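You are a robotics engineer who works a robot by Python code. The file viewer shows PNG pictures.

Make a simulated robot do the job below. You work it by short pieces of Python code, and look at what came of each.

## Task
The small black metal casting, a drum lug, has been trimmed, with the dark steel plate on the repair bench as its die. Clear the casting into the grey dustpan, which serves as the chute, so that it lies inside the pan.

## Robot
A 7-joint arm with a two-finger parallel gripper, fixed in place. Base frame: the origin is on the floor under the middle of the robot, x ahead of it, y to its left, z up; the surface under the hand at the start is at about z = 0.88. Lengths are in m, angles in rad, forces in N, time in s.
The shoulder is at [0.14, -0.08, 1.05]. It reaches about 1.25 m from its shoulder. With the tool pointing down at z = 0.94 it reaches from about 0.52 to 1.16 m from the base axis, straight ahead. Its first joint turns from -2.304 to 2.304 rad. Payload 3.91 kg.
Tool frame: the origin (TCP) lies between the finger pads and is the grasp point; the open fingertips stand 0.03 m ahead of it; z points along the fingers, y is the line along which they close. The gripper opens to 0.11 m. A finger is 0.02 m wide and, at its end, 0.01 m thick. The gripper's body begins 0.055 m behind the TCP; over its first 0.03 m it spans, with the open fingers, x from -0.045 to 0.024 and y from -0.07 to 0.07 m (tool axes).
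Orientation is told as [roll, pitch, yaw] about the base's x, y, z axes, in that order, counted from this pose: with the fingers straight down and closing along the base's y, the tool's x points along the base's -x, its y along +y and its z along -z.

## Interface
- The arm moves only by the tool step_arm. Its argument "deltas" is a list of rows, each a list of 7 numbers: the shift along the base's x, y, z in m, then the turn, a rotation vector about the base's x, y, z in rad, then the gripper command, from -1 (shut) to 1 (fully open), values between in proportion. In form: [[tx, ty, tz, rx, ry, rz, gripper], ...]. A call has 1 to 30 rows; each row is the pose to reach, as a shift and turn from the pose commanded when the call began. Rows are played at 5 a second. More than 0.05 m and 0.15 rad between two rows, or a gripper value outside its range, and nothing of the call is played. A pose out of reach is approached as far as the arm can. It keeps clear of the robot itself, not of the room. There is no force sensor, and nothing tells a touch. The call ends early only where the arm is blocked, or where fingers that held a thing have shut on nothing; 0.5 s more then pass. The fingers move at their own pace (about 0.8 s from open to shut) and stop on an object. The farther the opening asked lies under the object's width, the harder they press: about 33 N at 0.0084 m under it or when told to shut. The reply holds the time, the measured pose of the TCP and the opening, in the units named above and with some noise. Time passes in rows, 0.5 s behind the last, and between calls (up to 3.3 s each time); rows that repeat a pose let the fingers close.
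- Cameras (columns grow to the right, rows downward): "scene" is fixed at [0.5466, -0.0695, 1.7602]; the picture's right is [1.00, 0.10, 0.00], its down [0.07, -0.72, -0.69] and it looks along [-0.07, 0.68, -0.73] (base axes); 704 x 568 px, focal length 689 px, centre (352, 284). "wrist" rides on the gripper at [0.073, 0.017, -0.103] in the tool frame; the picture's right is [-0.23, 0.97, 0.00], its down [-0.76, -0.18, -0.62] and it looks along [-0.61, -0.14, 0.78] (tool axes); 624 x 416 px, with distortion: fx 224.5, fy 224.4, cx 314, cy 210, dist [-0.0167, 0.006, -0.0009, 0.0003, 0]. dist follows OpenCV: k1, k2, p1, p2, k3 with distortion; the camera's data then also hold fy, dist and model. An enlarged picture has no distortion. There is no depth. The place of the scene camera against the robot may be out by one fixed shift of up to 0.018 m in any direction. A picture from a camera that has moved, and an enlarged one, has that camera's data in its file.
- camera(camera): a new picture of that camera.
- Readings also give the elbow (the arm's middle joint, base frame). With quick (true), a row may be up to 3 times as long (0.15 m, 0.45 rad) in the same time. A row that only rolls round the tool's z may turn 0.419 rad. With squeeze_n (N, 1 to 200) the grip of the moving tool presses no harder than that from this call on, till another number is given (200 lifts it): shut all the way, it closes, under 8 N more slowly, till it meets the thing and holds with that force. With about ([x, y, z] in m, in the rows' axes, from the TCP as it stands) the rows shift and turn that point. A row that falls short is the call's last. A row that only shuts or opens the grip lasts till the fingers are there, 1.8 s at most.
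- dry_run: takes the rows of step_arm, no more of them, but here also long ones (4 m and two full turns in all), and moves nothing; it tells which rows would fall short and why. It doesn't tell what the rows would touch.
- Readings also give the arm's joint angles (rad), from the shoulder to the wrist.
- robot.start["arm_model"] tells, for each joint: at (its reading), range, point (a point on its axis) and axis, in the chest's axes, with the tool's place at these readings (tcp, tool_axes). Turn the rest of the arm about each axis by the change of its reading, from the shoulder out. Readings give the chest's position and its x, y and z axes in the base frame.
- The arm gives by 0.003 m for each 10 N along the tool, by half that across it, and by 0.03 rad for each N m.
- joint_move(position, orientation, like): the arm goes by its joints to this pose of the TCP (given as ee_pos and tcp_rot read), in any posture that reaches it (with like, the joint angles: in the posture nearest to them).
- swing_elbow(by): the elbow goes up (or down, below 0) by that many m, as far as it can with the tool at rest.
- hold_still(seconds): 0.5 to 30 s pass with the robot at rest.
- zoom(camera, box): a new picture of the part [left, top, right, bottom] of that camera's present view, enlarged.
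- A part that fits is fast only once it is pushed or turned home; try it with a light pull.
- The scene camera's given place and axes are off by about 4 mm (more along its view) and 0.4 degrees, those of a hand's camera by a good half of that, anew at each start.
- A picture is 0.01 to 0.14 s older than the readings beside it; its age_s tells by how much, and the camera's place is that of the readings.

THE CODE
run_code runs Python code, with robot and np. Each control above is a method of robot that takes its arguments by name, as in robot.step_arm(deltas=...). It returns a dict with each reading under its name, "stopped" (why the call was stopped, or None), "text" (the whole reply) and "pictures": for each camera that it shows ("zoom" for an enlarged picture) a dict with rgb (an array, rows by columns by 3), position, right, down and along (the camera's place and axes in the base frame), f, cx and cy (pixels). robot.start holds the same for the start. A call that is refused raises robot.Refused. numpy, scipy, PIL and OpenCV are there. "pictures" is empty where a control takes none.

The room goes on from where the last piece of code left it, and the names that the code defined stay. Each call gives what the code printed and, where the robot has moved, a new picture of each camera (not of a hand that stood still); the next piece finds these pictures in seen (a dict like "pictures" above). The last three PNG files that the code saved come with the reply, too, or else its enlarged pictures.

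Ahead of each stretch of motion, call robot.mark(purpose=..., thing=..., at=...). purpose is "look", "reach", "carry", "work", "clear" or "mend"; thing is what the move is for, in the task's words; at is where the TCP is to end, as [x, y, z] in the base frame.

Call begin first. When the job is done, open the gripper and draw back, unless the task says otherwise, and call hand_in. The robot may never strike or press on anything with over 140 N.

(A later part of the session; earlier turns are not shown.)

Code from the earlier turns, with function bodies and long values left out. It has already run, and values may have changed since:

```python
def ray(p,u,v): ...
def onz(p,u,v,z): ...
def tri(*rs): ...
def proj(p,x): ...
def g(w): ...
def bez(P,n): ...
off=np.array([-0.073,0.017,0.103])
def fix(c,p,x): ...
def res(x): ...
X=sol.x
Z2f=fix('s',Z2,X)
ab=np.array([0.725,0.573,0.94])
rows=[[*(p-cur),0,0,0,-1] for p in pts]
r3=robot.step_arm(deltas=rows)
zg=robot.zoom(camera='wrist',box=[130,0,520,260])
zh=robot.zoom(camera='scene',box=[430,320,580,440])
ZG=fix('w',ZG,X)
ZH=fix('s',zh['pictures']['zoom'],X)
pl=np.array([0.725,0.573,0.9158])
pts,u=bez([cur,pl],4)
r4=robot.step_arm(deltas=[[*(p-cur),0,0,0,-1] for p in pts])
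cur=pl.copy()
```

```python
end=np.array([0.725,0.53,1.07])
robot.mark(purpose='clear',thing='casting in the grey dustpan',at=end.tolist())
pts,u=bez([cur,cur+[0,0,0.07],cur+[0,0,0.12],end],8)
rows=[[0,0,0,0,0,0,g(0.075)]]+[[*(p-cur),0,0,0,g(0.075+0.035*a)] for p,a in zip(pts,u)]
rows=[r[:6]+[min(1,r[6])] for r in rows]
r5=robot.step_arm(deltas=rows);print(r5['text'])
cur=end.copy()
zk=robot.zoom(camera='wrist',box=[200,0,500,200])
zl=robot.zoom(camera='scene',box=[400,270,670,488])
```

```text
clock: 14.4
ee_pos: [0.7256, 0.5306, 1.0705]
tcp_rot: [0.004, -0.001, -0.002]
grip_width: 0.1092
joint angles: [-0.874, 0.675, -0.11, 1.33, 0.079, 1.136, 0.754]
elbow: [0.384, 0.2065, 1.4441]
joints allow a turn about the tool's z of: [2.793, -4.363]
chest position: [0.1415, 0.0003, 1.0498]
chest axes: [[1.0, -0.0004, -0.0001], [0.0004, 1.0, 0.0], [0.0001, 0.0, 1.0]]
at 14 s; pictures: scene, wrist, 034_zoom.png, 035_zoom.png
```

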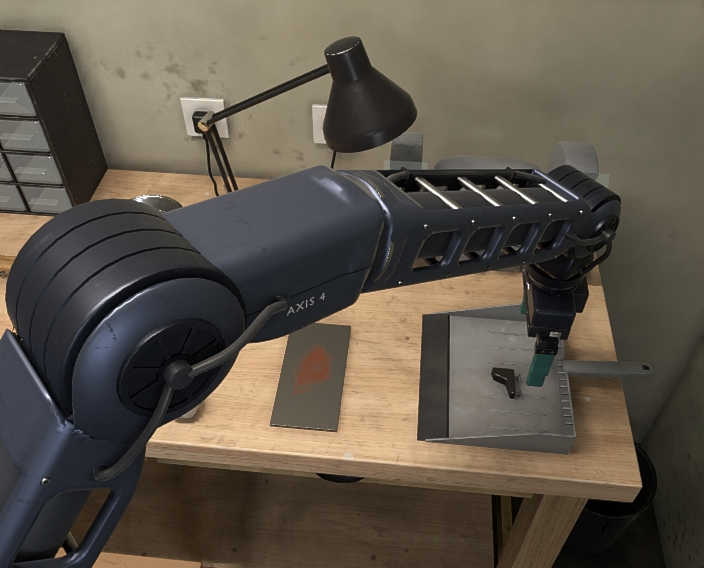

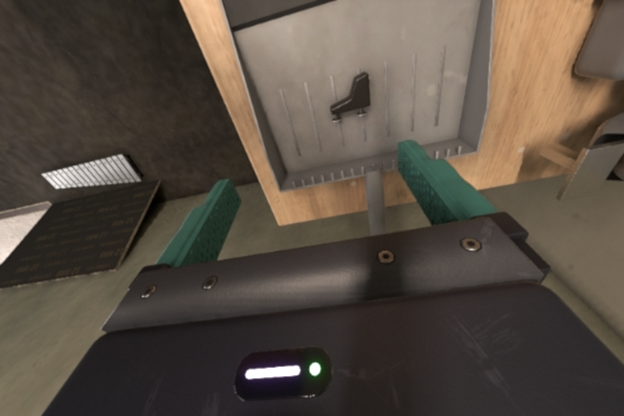

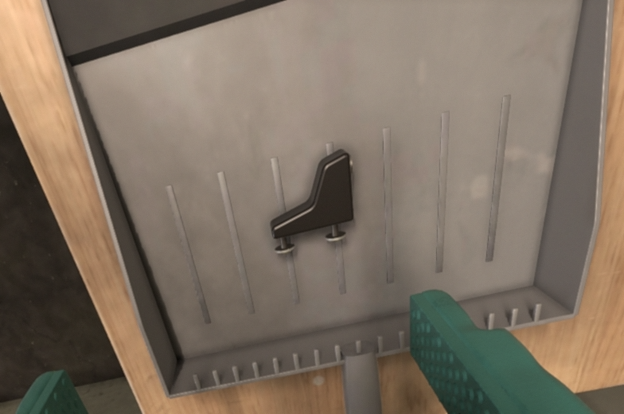

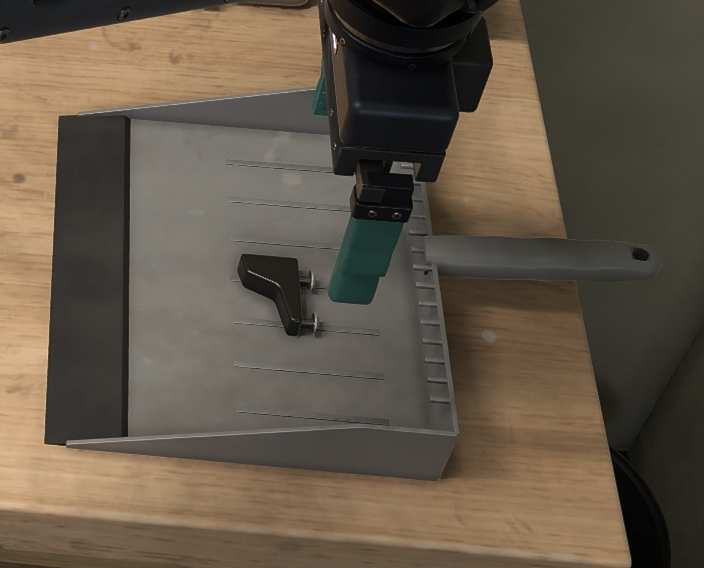

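Request:
hand_in()

```text
Handed in.
```

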